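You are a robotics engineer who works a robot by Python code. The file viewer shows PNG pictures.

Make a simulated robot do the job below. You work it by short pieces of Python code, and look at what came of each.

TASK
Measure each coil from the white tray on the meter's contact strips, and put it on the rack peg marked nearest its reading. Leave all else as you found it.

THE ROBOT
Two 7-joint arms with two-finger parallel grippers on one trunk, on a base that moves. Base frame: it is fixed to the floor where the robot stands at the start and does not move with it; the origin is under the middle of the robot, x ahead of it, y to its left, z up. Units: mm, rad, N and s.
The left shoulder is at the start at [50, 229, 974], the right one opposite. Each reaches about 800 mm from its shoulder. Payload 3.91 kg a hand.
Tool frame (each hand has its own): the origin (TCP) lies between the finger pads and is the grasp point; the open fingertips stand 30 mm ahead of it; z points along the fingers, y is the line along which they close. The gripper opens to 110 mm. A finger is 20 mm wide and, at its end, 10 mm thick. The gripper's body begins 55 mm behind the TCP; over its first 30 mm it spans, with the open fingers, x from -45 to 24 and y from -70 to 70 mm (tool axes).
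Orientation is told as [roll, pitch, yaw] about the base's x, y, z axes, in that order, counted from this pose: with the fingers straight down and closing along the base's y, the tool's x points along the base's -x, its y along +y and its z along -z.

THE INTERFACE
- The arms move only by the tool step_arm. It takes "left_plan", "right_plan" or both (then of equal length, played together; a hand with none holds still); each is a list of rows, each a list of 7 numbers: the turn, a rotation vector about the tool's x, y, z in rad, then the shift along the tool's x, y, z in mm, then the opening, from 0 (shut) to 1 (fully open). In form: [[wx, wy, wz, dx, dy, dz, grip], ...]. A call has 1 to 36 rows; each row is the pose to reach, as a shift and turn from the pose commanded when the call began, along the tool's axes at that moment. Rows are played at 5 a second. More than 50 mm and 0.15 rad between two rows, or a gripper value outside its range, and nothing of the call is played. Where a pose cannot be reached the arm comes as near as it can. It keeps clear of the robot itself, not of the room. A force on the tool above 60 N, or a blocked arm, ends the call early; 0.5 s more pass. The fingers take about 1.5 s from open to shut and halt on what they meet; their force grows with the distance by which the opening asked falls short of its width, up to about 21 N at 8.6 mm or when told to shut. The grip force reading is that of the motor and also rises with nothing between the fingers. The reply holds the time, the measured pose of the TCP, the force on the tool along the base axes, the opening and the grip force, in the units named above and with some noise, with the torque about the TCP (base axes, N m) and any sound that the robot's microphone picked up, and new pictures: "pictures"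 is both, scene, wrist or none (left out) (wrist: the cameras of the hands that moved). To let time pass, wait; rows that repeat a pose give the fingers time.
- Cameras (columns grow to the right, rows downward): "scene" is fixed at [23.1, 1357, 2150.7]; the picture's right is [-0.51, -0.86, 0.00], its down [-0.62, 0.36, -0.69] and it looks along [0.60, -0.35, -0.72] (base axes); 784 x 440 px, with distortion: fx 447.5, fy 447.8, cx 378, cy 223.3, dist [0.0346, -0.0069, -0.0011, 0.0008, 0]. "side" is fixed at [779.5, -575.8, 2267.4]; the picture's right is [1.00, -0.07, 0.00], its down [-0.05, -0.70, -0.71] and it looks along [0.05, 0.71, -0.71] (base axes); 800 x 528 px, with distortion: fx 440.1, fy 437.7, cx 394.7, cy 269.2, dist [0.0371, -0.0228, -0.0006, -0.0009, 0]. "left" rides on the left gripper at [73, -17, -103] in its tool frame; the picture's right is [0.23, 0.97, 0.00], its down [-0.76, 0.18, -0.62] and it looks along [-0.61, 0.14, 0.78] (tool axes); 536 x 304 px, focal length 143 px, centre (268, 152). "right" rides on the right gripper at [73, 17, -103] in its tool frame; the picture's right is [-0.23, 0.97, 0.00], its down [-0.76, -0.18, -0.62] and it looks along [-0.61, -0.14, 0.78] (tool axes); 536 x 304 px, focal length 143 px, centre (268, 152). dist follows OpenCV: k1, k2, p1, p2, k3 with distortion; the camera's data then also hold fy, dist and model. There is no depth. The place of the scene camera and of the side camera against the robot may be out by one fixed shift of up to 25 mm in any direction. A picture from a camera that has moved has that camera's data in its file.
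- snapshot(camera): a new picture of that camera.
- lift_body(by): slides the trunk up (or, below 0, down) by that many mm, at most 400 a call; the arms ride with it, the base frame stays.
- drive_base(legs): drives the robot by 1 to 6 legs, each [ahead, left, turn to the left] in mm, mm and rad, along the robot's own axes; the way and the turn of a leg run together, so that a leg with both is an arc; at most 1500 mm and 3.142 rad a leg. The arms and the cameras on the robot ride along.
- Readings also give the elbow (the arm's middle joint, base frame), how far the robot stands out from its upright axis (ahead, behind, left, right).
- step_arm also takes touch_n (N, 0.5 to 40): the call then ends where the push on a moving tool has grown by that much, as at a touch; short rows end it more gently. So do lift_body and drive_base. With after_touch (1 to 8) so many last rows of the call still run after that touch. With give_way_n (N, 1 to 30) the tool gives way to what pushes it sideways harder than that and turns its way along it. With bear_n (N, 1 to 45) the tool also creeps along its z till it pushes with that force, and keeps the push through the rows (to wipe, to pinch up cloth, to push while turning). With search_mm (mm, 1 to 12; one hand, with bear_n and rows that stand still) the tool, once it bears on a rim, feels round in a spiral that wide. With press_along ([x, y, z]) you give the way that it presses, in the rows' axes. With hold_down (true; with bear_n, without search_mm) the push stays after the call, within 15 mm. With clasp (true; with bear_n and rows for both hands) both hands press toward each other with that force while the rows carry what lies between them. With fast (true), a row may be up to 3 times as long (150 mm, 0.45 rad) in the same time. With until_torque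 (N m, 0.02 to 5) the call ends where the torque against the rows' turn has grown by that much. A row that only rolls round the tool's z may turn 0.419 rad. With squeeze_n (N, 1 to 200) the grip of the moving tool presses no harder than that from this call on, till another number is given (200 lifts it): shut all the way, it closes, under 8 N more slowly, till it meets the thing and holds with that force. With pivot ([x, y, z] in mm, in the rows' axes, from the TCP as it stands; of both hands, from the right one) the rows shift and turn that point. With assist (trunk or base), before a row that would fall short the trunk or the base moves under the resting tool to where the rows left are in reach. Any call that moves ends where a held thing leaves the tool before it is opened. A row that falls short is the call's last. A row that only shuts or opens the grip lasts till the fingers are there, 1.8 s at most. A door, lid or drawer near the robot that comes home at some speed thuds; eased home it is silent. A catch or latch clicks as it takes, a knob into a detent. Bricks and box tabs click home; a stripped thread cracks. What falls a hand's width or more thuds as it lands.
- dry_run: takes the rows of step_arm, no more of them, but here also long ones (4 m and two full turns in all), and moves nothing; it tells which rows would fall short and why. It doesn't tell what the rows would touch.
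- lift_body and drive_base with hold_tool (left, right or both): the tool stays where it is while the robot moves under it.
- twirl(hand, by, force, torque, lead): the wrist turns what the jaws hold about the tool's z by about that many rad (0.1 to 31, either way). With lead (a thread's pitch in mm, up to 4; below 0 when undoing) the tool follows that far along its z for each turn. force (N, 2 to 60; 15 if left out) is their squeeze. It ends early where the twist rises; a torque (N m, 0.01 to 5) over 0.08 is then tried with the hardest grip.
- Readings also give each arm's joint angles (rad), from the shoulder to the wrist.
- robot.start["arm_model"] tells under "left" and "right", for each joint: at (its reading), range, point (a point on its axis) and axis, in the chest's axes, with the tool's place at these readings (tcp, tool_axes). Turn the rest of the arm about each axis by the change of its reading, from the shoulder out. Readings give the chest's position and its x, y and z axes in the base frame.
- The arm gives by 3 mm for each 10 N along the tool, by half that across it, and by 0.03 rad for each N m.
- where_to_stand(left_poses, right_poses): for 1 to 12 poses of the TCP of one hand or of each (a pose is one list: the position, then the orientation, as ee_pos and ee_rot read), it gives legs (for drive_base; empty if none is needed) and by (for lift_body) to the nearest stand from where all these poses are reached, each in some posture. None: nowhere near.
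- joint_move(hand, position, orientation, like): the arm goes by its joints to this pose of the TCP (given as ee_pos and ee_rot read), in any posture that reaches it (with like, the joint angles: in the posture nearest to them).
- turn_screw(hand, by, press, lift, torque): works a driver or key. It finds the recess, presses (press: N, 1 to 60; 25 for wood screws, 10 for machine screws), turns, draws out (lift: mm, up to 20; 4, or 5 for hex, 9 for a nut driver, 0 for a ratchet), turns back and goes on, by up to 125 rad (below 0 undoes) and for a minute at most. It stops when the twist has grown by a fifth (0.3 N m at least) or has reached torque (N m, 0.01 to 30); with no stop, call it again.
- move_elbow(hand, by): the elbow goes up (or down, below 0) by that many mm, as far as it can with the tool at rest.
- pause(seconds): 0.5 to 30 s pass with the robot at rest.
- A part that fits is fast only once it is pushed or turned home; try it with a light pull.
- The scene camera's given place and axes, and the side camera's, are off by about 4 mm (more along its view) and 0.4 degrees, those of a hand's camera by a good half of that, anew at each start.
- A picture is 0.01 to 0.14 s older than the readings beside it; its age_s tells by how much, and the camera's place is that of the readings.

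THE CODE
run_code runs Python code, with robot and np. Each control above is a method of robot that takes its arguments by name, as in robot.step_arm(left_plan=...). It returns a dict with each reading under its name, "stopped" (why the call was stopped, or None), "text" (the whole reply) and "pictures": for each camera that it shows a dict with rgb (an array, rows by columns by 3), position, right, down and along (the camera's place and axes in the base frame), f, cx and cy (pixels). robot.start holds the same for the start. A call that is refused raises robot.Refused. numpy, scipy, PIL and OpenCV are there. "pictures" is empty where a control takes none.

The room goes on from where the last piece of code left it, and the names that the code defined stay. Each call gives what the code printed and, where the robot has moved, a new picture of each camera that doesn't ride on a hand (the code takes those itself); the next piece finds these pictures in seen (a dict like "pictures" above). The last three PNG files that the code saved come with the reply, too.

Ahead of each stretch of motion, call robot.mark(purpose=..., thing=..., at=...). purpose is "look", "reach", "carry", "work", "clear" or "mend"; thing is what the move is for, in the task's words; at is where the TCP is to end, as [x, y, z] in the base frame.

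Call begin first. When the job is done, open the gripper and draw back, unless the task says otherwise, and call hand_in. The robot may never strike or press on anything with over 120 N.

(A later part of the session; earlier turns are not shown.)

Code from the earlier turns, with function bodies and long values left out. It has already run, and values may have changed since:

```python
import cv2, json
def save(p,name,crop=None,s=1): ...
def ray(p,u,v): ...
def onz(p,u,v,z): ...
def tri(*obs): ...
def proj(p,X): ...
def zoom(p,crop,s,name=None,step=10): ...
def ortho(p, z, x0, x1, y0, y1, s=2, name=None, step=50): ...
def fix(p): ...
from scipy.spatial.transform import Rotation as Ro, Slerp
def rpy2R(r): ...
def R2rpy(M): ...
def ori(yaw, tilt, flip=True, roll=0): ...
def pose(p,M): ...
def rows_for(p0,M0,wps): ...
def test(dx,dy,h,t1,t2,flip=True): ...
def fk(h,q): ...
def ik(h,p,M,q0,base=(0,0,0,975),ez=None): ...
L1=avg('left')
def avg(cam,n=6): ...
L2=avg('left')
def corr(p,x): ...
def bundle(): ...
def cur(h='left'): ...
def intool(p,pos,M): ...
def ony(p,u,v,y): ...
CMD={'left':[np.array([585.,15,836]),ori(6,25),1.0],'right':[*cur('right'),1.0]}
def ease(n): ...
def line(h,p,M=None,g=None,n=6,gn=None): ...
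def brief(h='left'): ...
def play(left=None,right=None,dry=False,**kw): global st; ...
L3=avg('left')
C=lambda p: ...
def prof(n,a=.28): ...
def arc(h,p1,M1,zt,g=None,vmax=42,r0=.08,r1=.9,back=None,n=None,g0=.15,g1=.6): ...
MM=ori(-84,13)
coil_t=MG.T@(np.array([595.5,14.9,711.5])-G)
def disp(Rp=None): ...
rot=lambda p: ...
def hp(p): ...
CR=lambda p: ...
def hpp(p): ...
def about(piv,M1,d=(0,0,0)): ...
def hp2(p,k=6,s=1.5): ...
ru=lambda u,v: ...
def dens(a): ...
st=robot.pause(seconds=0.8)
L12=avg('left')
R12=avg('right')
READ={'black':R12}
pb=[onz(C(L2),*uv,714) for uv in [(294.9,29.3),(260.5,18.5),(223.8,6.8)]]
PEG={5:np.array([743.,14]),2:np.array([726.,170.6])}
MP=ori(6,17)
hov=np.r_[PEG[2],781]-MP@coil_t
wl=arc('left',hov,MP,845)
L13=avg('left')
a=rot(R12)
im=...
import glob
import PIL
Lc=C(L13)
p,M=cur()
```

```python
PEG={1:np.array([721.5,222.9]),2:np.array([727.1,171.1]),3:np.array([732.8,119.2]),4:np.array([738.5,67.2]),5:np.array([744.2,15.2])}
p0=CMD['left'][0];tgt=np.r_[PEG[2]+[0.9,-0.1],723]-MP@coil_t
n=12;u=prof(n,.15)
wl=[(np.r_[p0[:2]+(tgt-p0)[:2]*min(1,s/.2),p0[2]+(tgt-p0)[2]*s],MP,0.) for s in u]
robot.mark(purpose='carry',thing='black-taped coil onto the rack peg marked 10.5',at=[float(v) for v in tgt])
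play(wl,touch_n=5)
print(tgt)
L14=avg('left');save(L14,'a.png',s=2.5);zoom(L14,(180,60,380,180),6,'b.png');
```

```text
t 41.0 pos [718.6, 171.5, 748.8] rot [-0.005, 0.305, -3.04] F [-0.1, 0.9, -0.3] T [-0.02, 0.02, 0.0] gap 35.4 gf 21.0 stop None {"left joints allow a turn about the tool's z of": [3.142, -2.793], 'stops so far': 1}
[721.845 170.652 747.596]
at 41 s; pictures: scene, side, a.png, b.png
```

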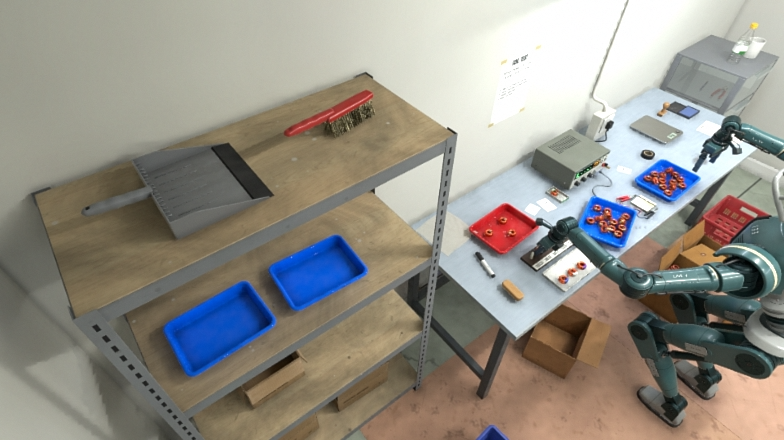

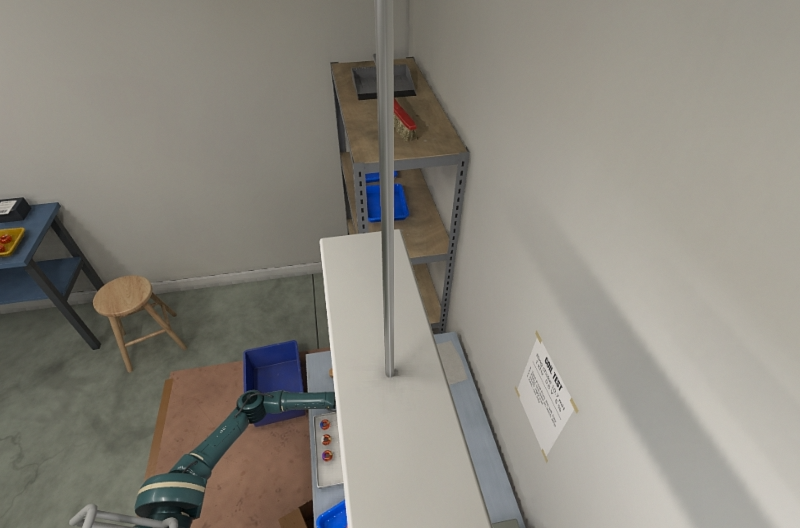

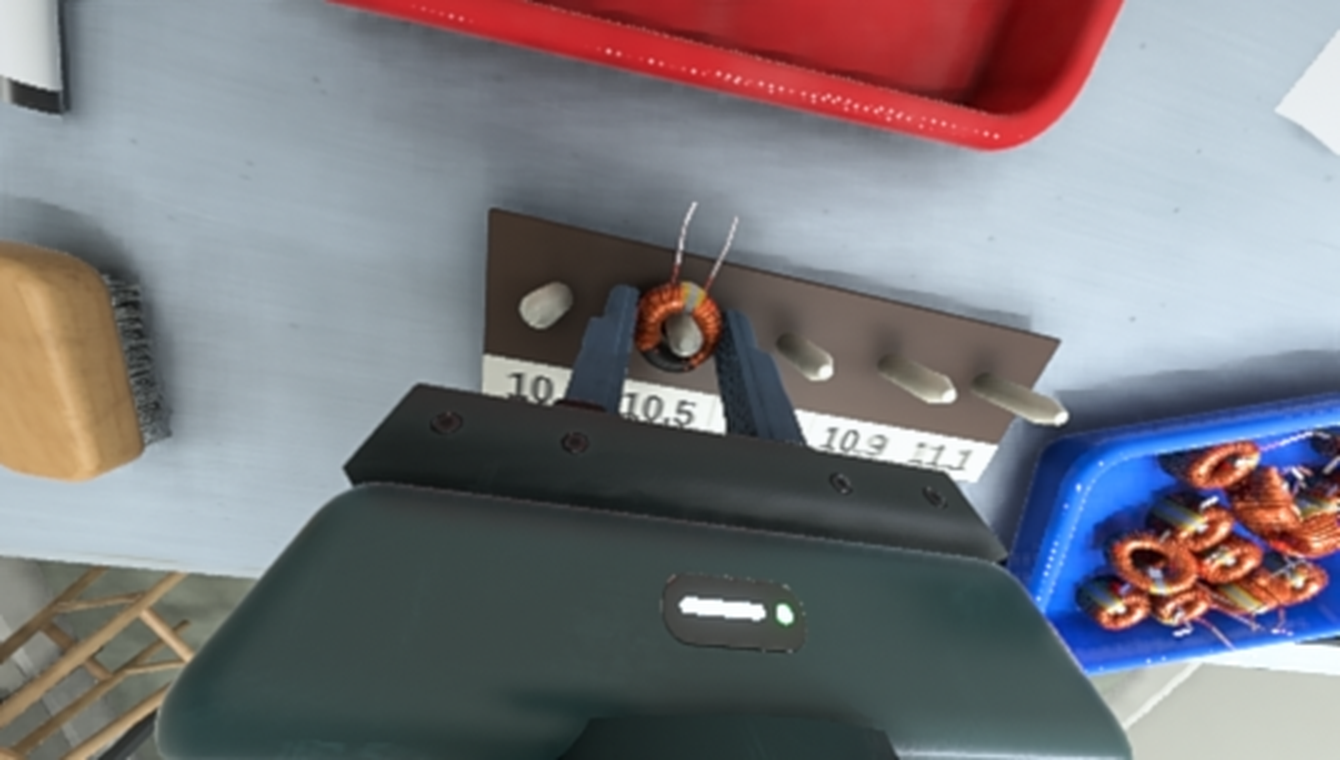

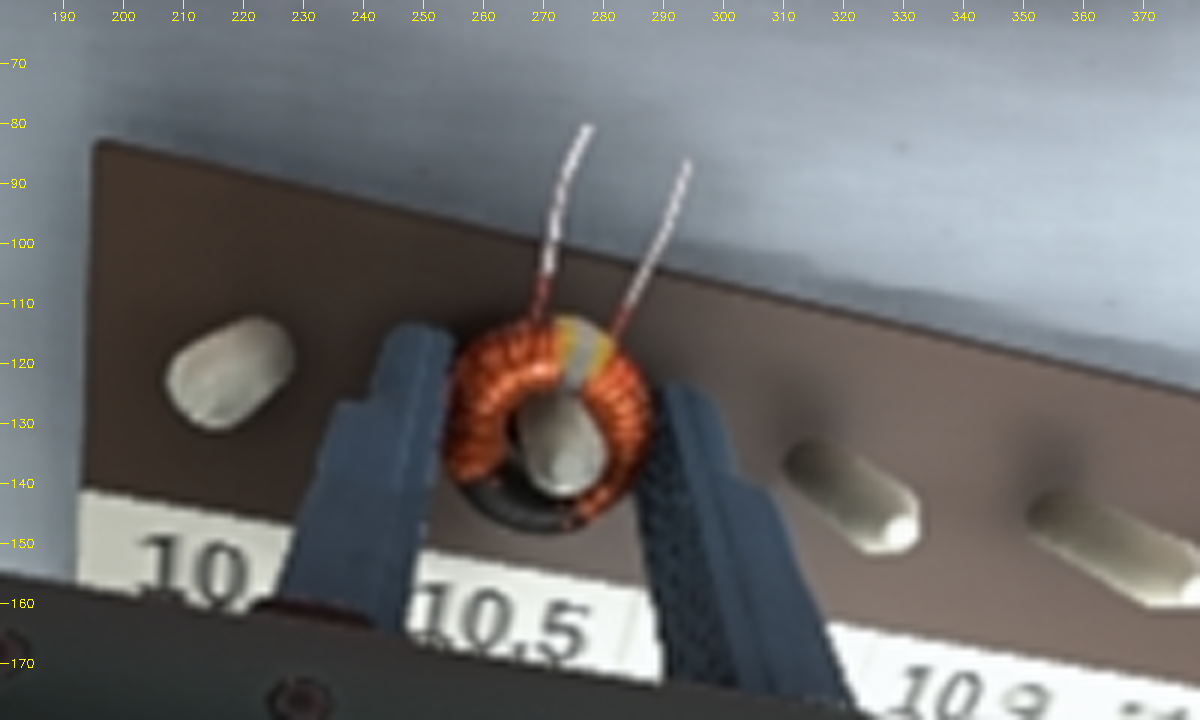

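```python
# my record of the commanded pose was off since the touch stop: set it right
Tm=MM@rpy2R([0.005,0.23,1.675]).T
CMD['left'][0]=np.array([704.79,-429.0,757.0])+Tm@(CMD['left'][0]-np.array([705.3,-428.9,757.0]));CMD['left'][1]=Tm@CMD['left'][1]
print(CMD['left'][0],R2rpy(CMD['left'][1]),st['left_ee_pos'],st['left_ee_rot'])
def play(left,dry=False,**kw):
    global st
    a=rows_for(CMD['left'][0],CMD['left'][1],left)
    if dry: print(robot.dry_run(left_plan=a)['text']);return
    st=robot.step_arm(left_plan=a,**kw)
    if st['stopped']:
        W=[tuple(CMD['left'])]+list(left);pm=np.array(st['left_ee_pos']);best=None
        for A,B in zip(W[:-1],W[1:]):
            d=B[0]-A[0];s=np.clip((pm-A[0])@d/max(d@d,1e-9),0,1);q=A[0]+s*d;e=np.linalg.norm(q-pm)
            if best is None or e<best[0]: best=(e,q,A[1]@Ro.from_rotvec(s*Ro.from_matrix(A[1].T@B[1]).as_rotvec()).as_matrix(),B[2])
        CMD['left']=list(best[1:])
    else: CMD['left']=[np.array(left[-1][0],float),left[-1][1],left[-1][2]]
    brief()
COIL={'blue':([576.3,189.6],11),'white':([582.5,131.8],1),'purple':([589.1,73.6],10.5)}
def grasp_pose(n):
    c,yw=COIL[n];M=ori(yw,20);return np.r_[c,711.0]-M@coil_t,M
def release_and_go(old,n):
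    robot.mark(purpose='clear',thing=old+'-taped coil on its rack peg',at=[float(v) for v in CMD['left'][0]])
    play([(CMD['left'][0],CMD['left'][1],45/110)])
    g,M=grasp_pose(n)
    wl=arc('left',g,M,812,vmax=32,r0=.15,r1=.75)
    robot.mark(purpose='reach',thing=n+'-taped coil in the white tray',at=[float(v) for v in g])
    play(wl);print('aim',g)
g,M=grasp_pose('blue')
for w in arc('left',g,M,812,vmax=32,r0=.15,r1=.75): print(w[0].round(1))
```

```text
[720.384 170.608 749.826] [-0.003  0.302 -3.036] [718.6, 171.5, 748.8] [-0.005, 0.305, -3.04]
[720.4 170.6 757.5]
[720.1 170.6 778.5]
[712.9 171.5 805.7]
[683.6 175.  811.9]
[653.1 178.5 812. ]
[622.7 182.1 812. ]
[592.3 185.7 811. ]
[571.1 188.2 792.7]
[569.1 188.5 763.8]
[568.9 188.5 742.8]
[568.9 188.5 735.2]
at 41 s; pictures: none, as the robot has not moved
```

```python
release_and_go('black','blue')
L15=avg('left');save(L15,'a.png',s=2.5);save(np.hstack([zoom(L3,(230,70,310,160),8),zoom(L15,(230,70,310,160),8)]),'b.png')
```

```text
t 41.6 pos [718.6, 171.5, 748.8] rot [-0.004, 0.305, -3.04] F [0.1, -0.8, -0.5] T [0.03, 0.01, 0.03] gap 45.3 gf 0.0 stop None {'left_mean force': [0.02, 0.1, -0.09], 'right_mean force': [-0.28, -0.09, 0.17], "left joints allow a turn about the tool's z of": [3.142, -2.793], 'stops so far': 1}
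t 44.2 pos [568.7, 189.2, 735.4] rot [0.0, 0.345, -2.954] F [-0.4, 0.0, 2.6] T [0.0, 0.02, 0.02] gap 45.3 gf 0.0 stop None {"left joints allow a turn about the tool's z of": [3.316, -2.443], 'stops so far': 1}
aim [568.943 188.472 735.24 ]
at 44 s; pictures: scene, side, a.png, b.png
```

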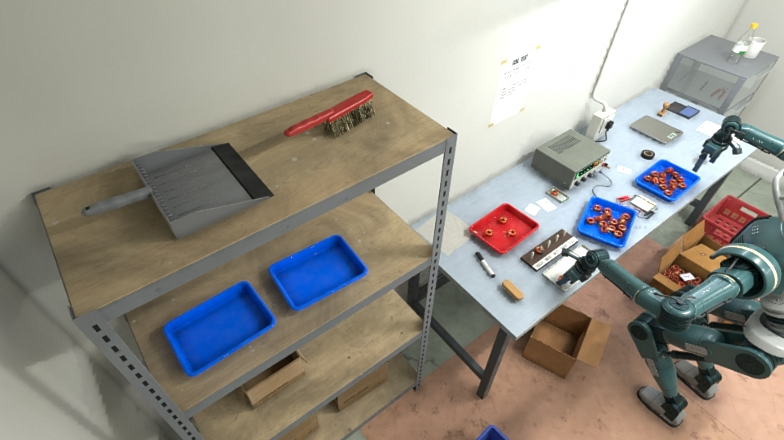

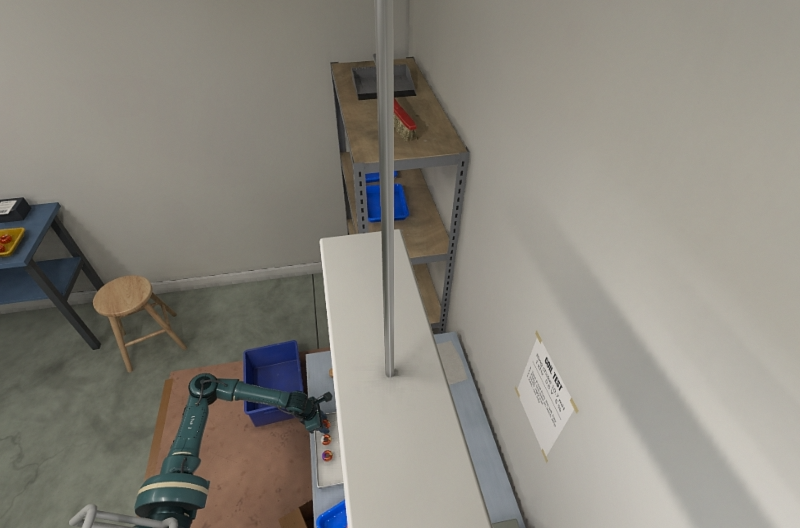

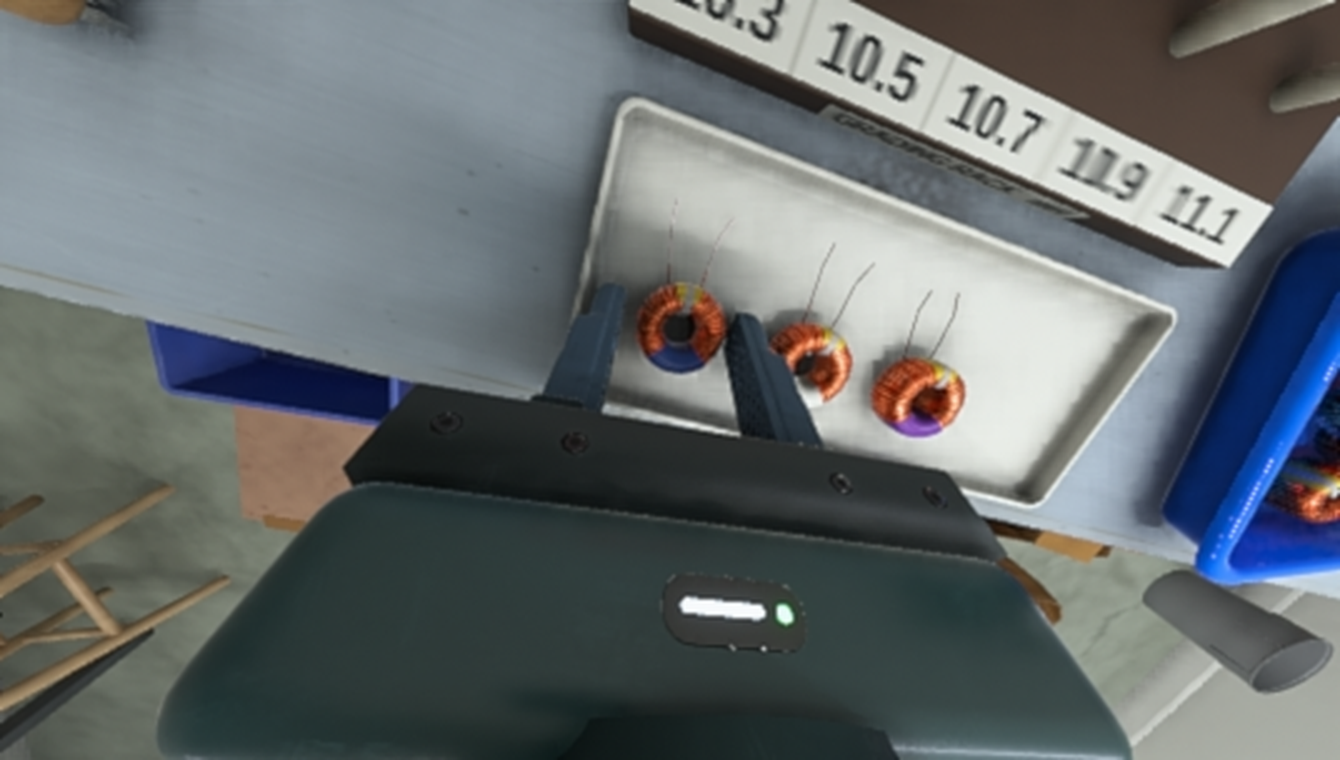

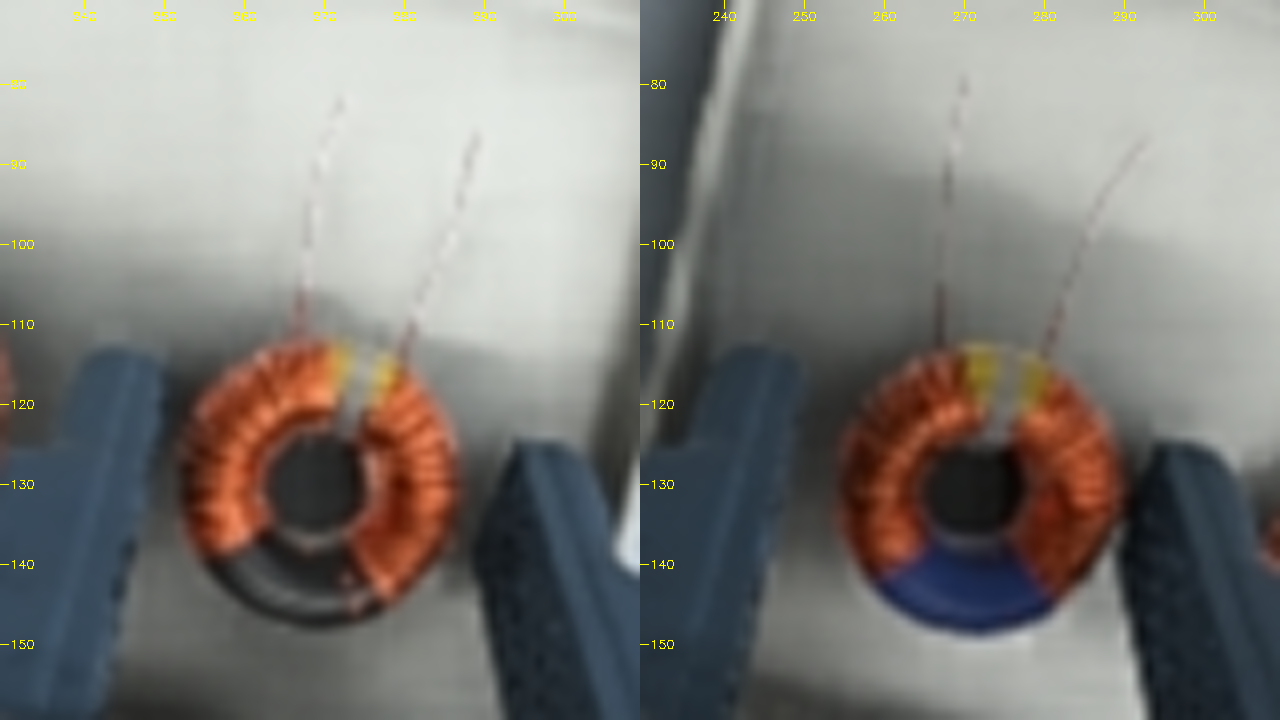

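```python
zoom(L15,(295,85,400,185),10,'a.png',5)
for nm,a,b in [('w2',(333,97),(149.9,47.4)),('w1',(349.2,105),(173.6,56)),('p2',(372.2,115.8),(207.7,68.5)),('p1',(383,116.7),(222.2,68)),('b2',(270.2,79),(61.3,30)),('b1',(293,86.5),(94,37.7)),('blue',(272,130.8),(71,89.3)),('purple',(367.3,158.6),(210.4,118))]:
    print(nm,tri((C(L15),*a),(C(L3),*b)))
ortho(C(L15),704,520,660,40,260,6,'b.png',10);
```

```text
w2 (array([632.6, 140.4, 701.9]), [0.5, 0.5])
w1 (array([632.7, 119.7, 702.5]), [0.5, 0.5])
p2 (array([633.2,  88.5, 702.6]), [0.1, 0.1])
p1 (array([637.8,  75.7, 702.4]), [0.5, 0.5])
b2 (array([621.1, 208.2, 702.1]), [0.4, 0.4])
b1 (array([624.2, 184.3, 702. ]), [0.4, 0.4])
blue (array([576.6, 187.8, 713.8]), [0.6, 0.6])
purple (array([589.2,  72.7, 714. ]), [0.5, 0.5])
at 44 s; pictures: a.png, b.png
```

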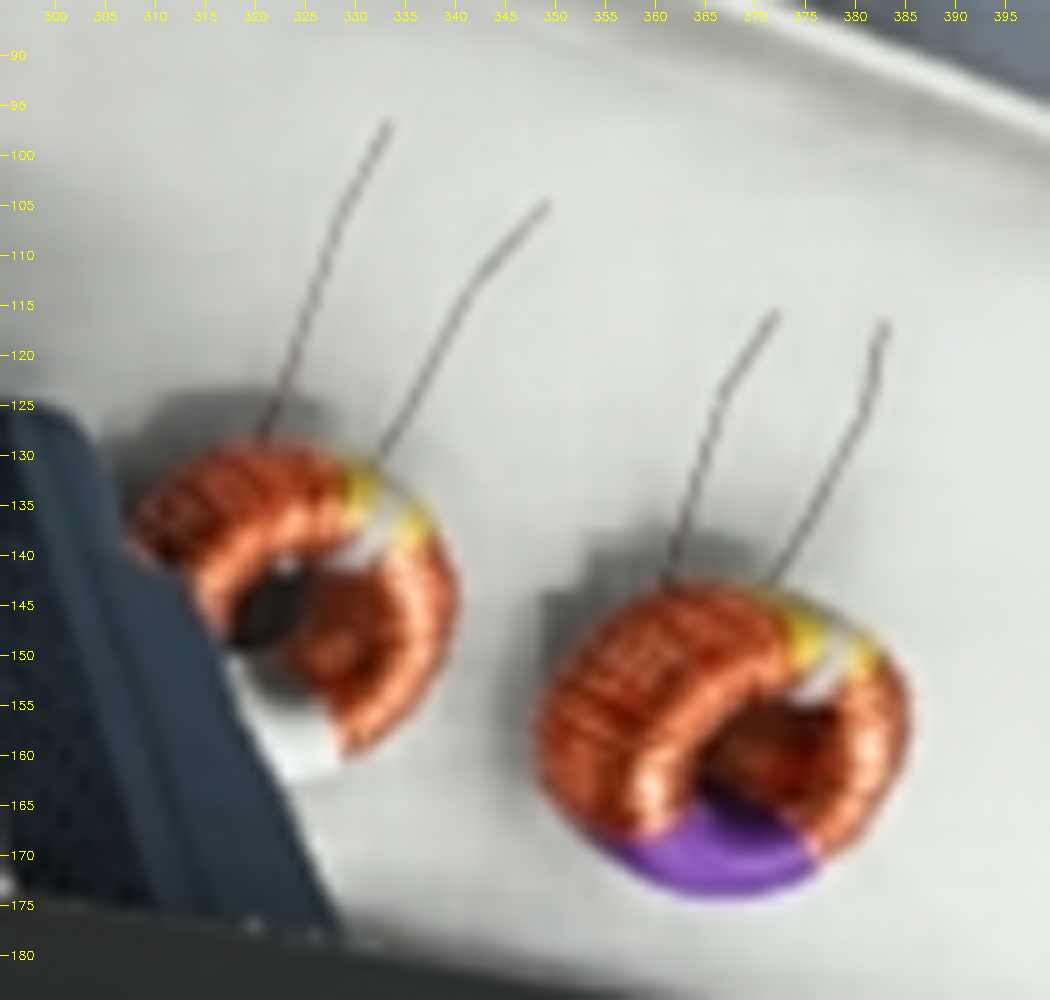

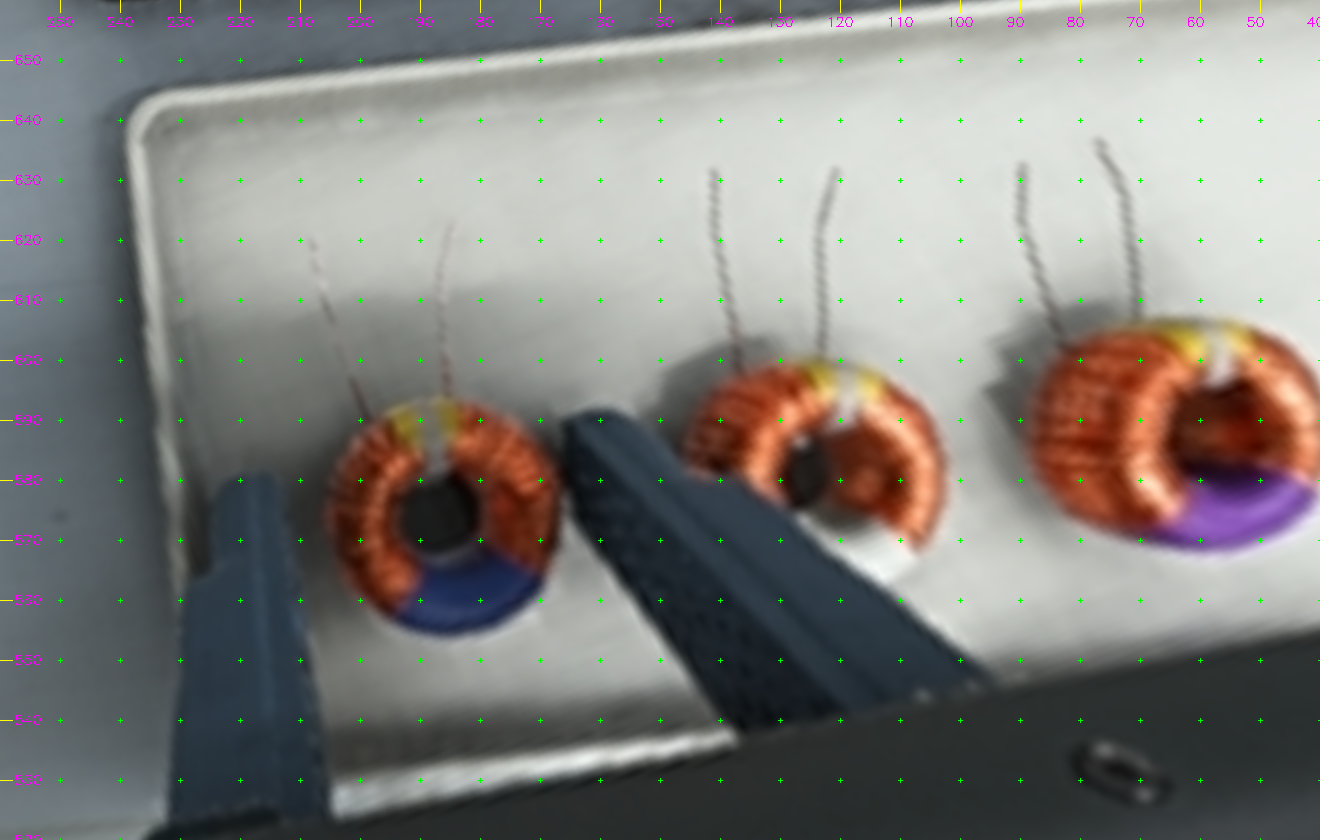

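```python
COIL={'white':([582.5,130.8],1.5),'purple':([589.2,73.0],10.5)}
def grasp_pose(n):
    c,yw=COIL[n];M=ori(yw,20);return np.r_[c,712.4]-M@coil_t,M
g=CMD['left'][0]+[0.2,-1.3,1.5]
robot.mark(purpose='reach',thing='blue-taped coil in the white tray',at=[float(v) for v in g])
play([(g,CMD['left'][1],41/110),(g,CMD['left'][1],0.)])
L16=avg('left');save(np.hstack([zoom(L12,(240,70,305,160),10,None,5),zoom(L16,(240,70,305,160),10,None,5)]),'b.png')
```

```text
t 45.1 pos [569.8, 187.9, 735.4] rot [0.002, 0.344, -2.953] F [-0.1, 0.5, -0.2] T [0.0, 0.03, -0.04] gap 35.4 gf 21.0 stop None {"left joints allow a turn about the tool's z of": [3.316, -2.443], 'stops so far': 1}
at 45 s; pictures: scene, side, b.png
```

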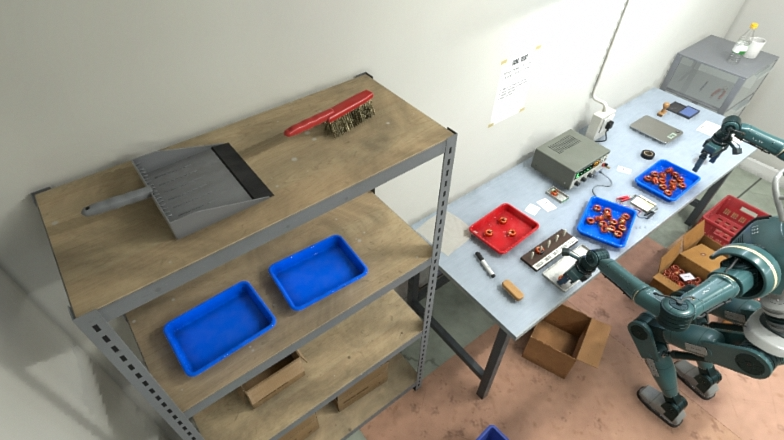

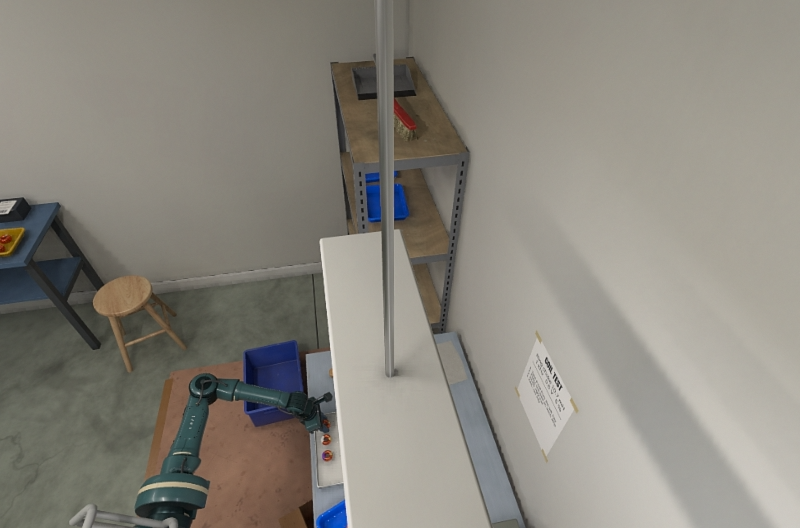

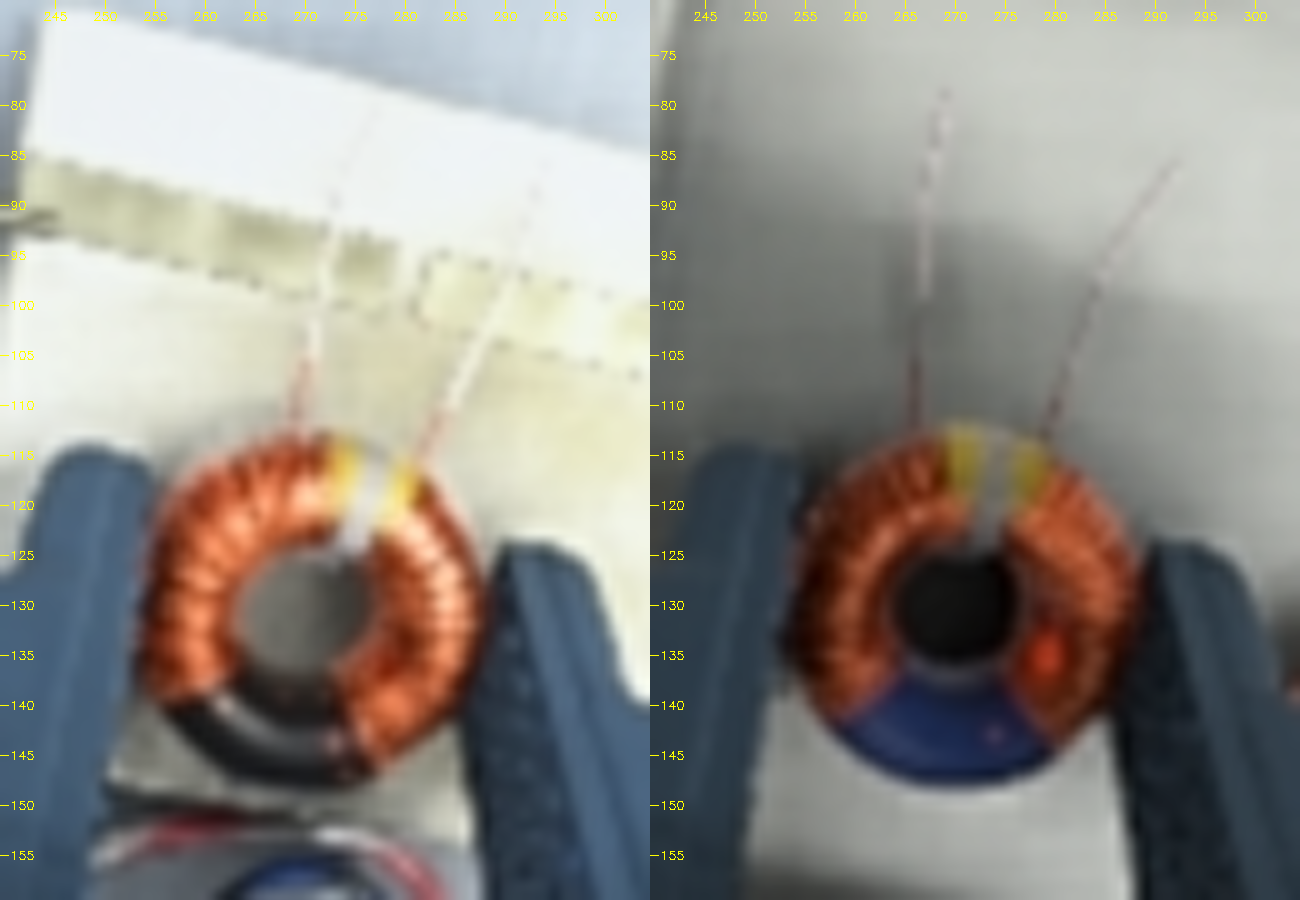

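```python
MS=ori(-84,18,roll=0.3)
def measure(n,mid_u,z=744.3):
    sh=(280.3-mid_u)*1.06
    tgt=np.array([703.5-0.9945*sh,-431.5-0.1045*sh,z])
    wl=arc('left',tgt+[0,0,10],MS,828,r0=.1,r1=.85)+[(tgt+[0,0,d],MS,0.) for d in (5,2,0)]
    robot.mark(purpose='carry',thing=n+"-taped coil to the meter's contact strips",at=[float(v) for v in tgt])
    play(wl)
    ds=[disp()]
    global st
    robot.mark(purpose='work',thing=n+"-taped coil on the meter's contact strips",at=[float(v) for v in tgt])
    st=robot.pause(seconds=1.0);brief()
    Lp=avg('left');Rp=avg('right',10);READ[n]=Rp;ds.append(disp(Rp));ds.append(disp(READ['black']))
    save(np.vstack(ds),'a.png')
    a=rot(Rp);save(np.vstack([zoom(a,(20,92,130,130),12),zoom(np.repeat(a[...,0:1],3,2),(20,92,130,130),12)]),'b.png')
    save(np.hstack([zoom(Lp,(230,60,320,160),8),zoom(a,(70,175,170,275),8)]),'c.png')
    return Lp
L17=measure('blue',275.4)
```

```text
t 50.6 pos [698.3, -431.0, 747.0] rot [-0.005, 0.32, 1.672] F [-0.3, 0.3, 4.7] T [-0.07, 0.05, -0.05] gap 35.4 gf 20.6 stop None {"left joints allow a turn about the tool's z of": [2.443, -3.491], 'stops so far': 1}
t 51.6 pos [698.4, -431.1, 747.0] rot [-0.005, 0.32, 1.672] F [-0.7, 1.1, 4.6] T [-0.08, 0.02, -0.03] gap 35.4 gf 21.1 stop None {'left_mean force': [-0.89, 1.38, 4.74], 'right_mean force': [0.08, -0.19, 0.22], 'stops so far': 1}
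at 52 s; pictures: scene, side, a.png, b.png, c.png
```

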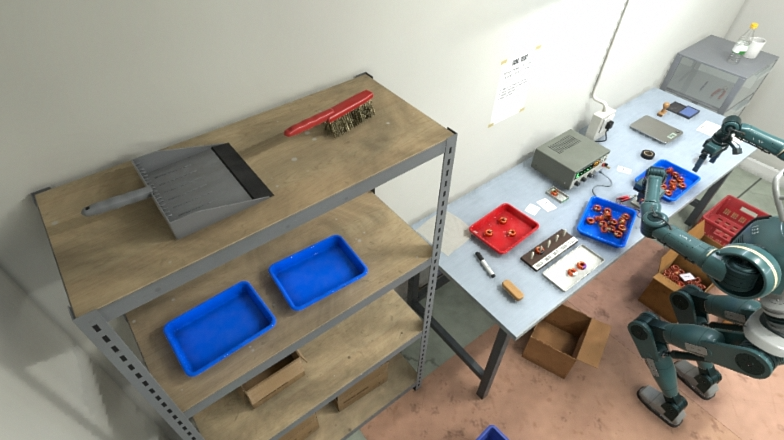

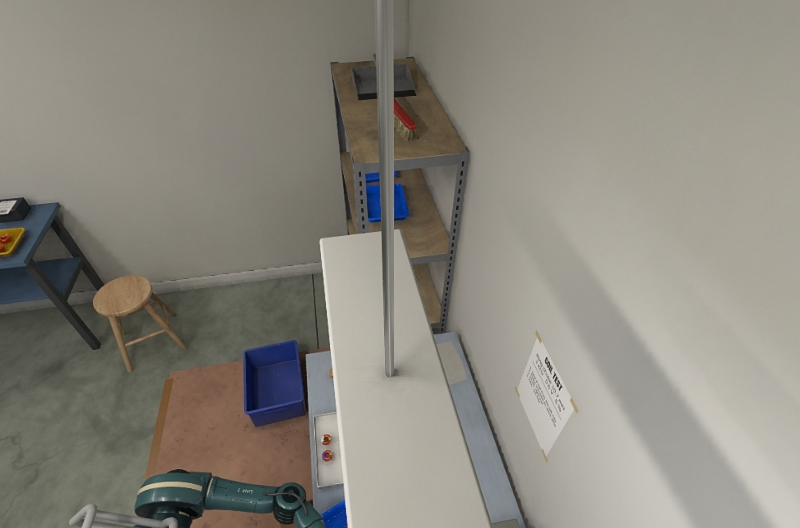

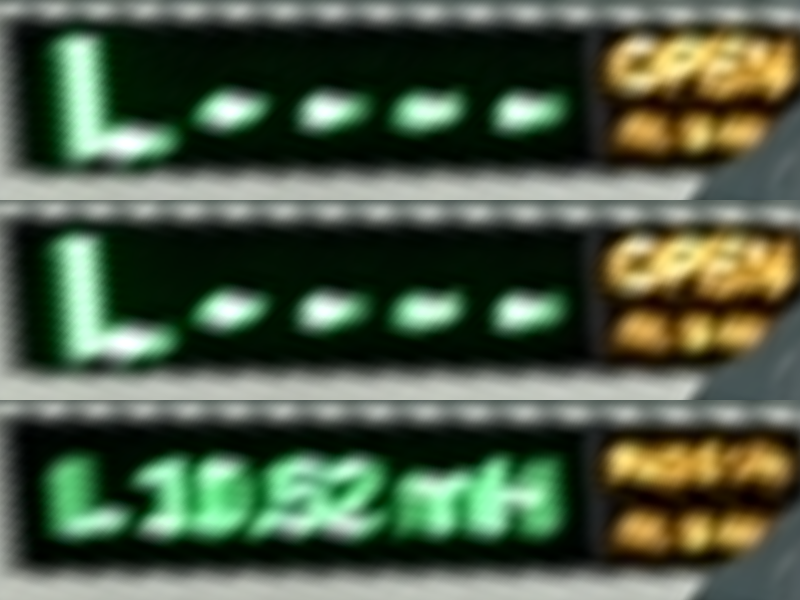

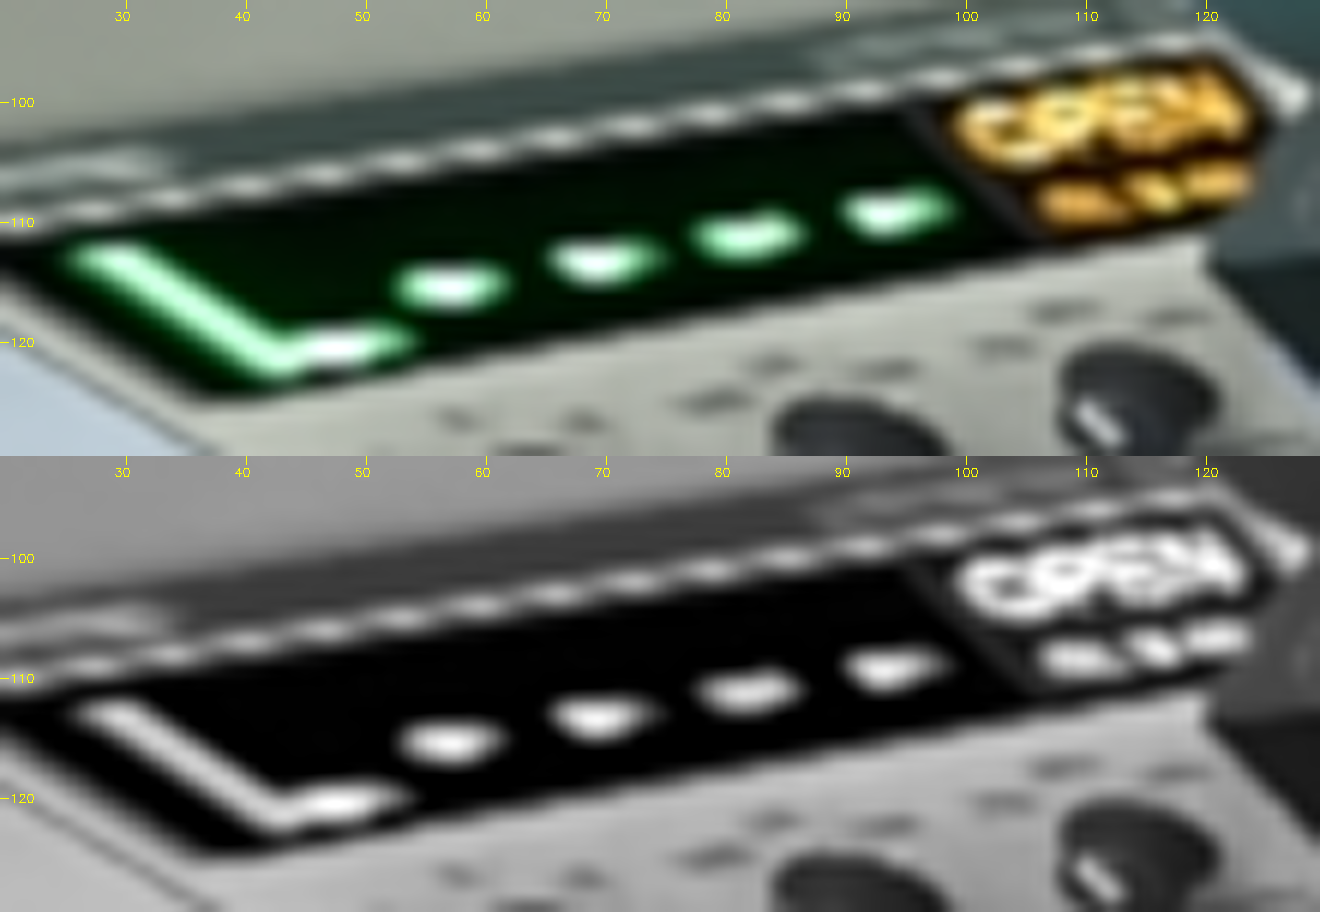

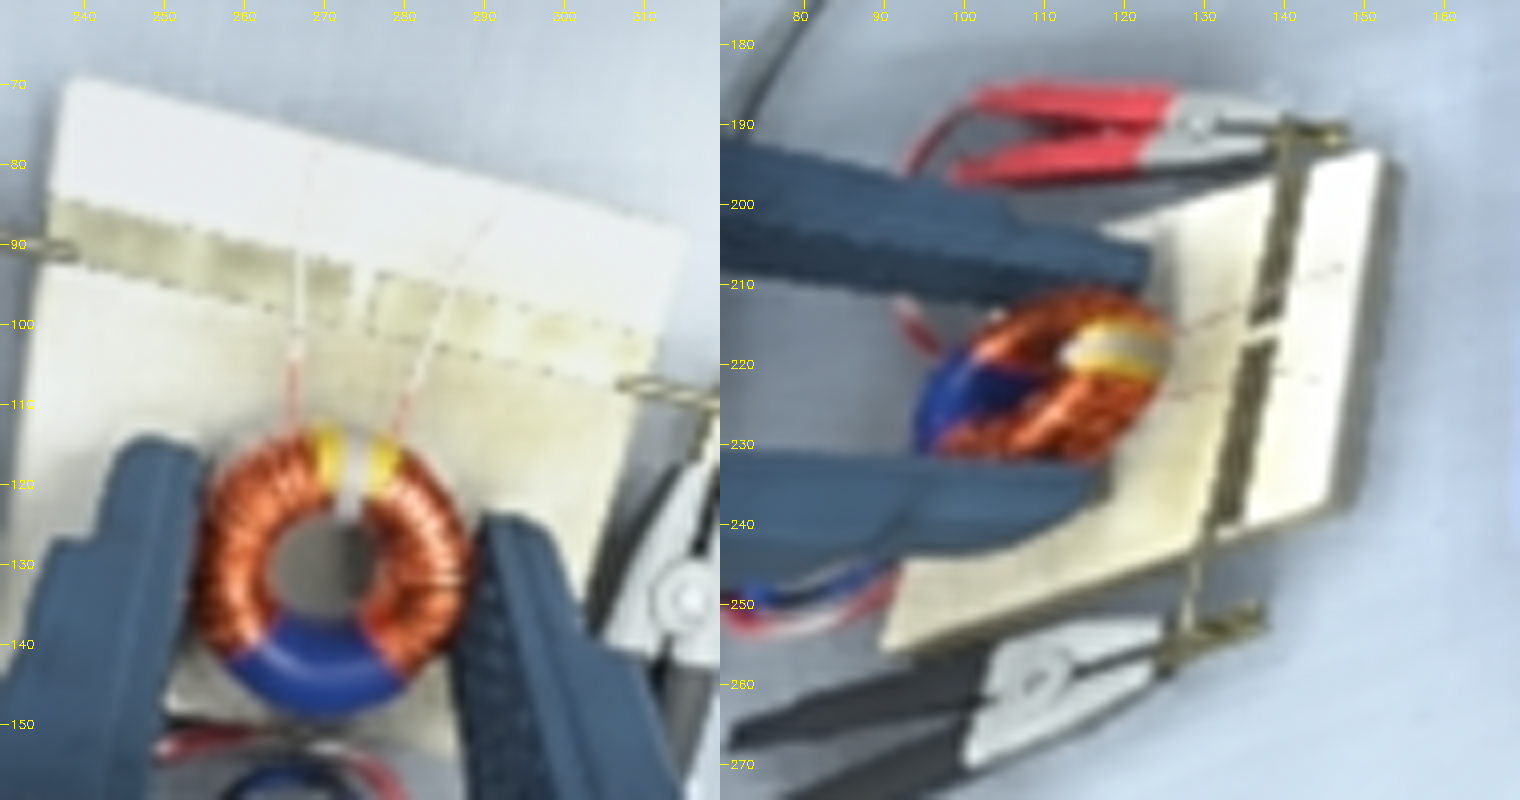

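```python
def look_meter(n,wait=0.8):
    global st
    ds=[disp()]
    if wait: st=robot.pause(seconds=wait);brief()
    Lp=avg('left');Rp=avg('right',10);READ[n]=Rp;ds.append(disp(Rp));ds+= [disp(READ[k]) for k in READ if k!=n]
    save(np.vstack(ds),'a.png')
    a=rot(Rp);save(np.vstack([zoom(a,(20,92,130,130),12),zoom(np.repeat(a[...,0:1],3,2),(20,92,130,130),12)]),'b.png')
    save(np.hstack([zoom(Lp,(230,60,320,160),8),zoom(a,(70,175,170,275),8)]),'c.png')
    return Lp
R17=READ['blue']
p0,M0,_=CMD['left'];M1=ori(-84,20,roll=0.3);tgt=about(p0+M0@coil_t,M1,(0,0,-1.5));print(tgt)
robot.mark(purpose='work',thing="blue-taped coil on the meter's contact strips",at=[float(v) for v in tgt])
play(line('left',tgt,M1,n=3))
L18=look_meter('blue')
```

```text
[ 698.247 -431.197  742.555]
t 52.4 pos [698.7, -431.7, 746.8] rot [-0.005, 0.346, 1.673] F [0.9, 1.0, 5.6] T [0.02, 0.02, -0.01] gap 35.4 gf 21.1 stop None {"left joints allow a turn about the tool's z of": [2.443, -3.491], 'stops so far': 1}
t 53.2 pos [698.7, -431.7, 746.8] rot [-0.005, 0.35, 1.672] F [0.1, 1.4, 5.6] T [0.05, 0.01, 0.0] gap 35.4 gf 21.3 stop None {'left_mean force': [-0.2, 0.54, 6.38], 'right_mean force': [-0.13, 0.08, 0.08], 'stops so far': 1}
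at 53 s; pictures: scene, side, a.png, b.png, c.png
```

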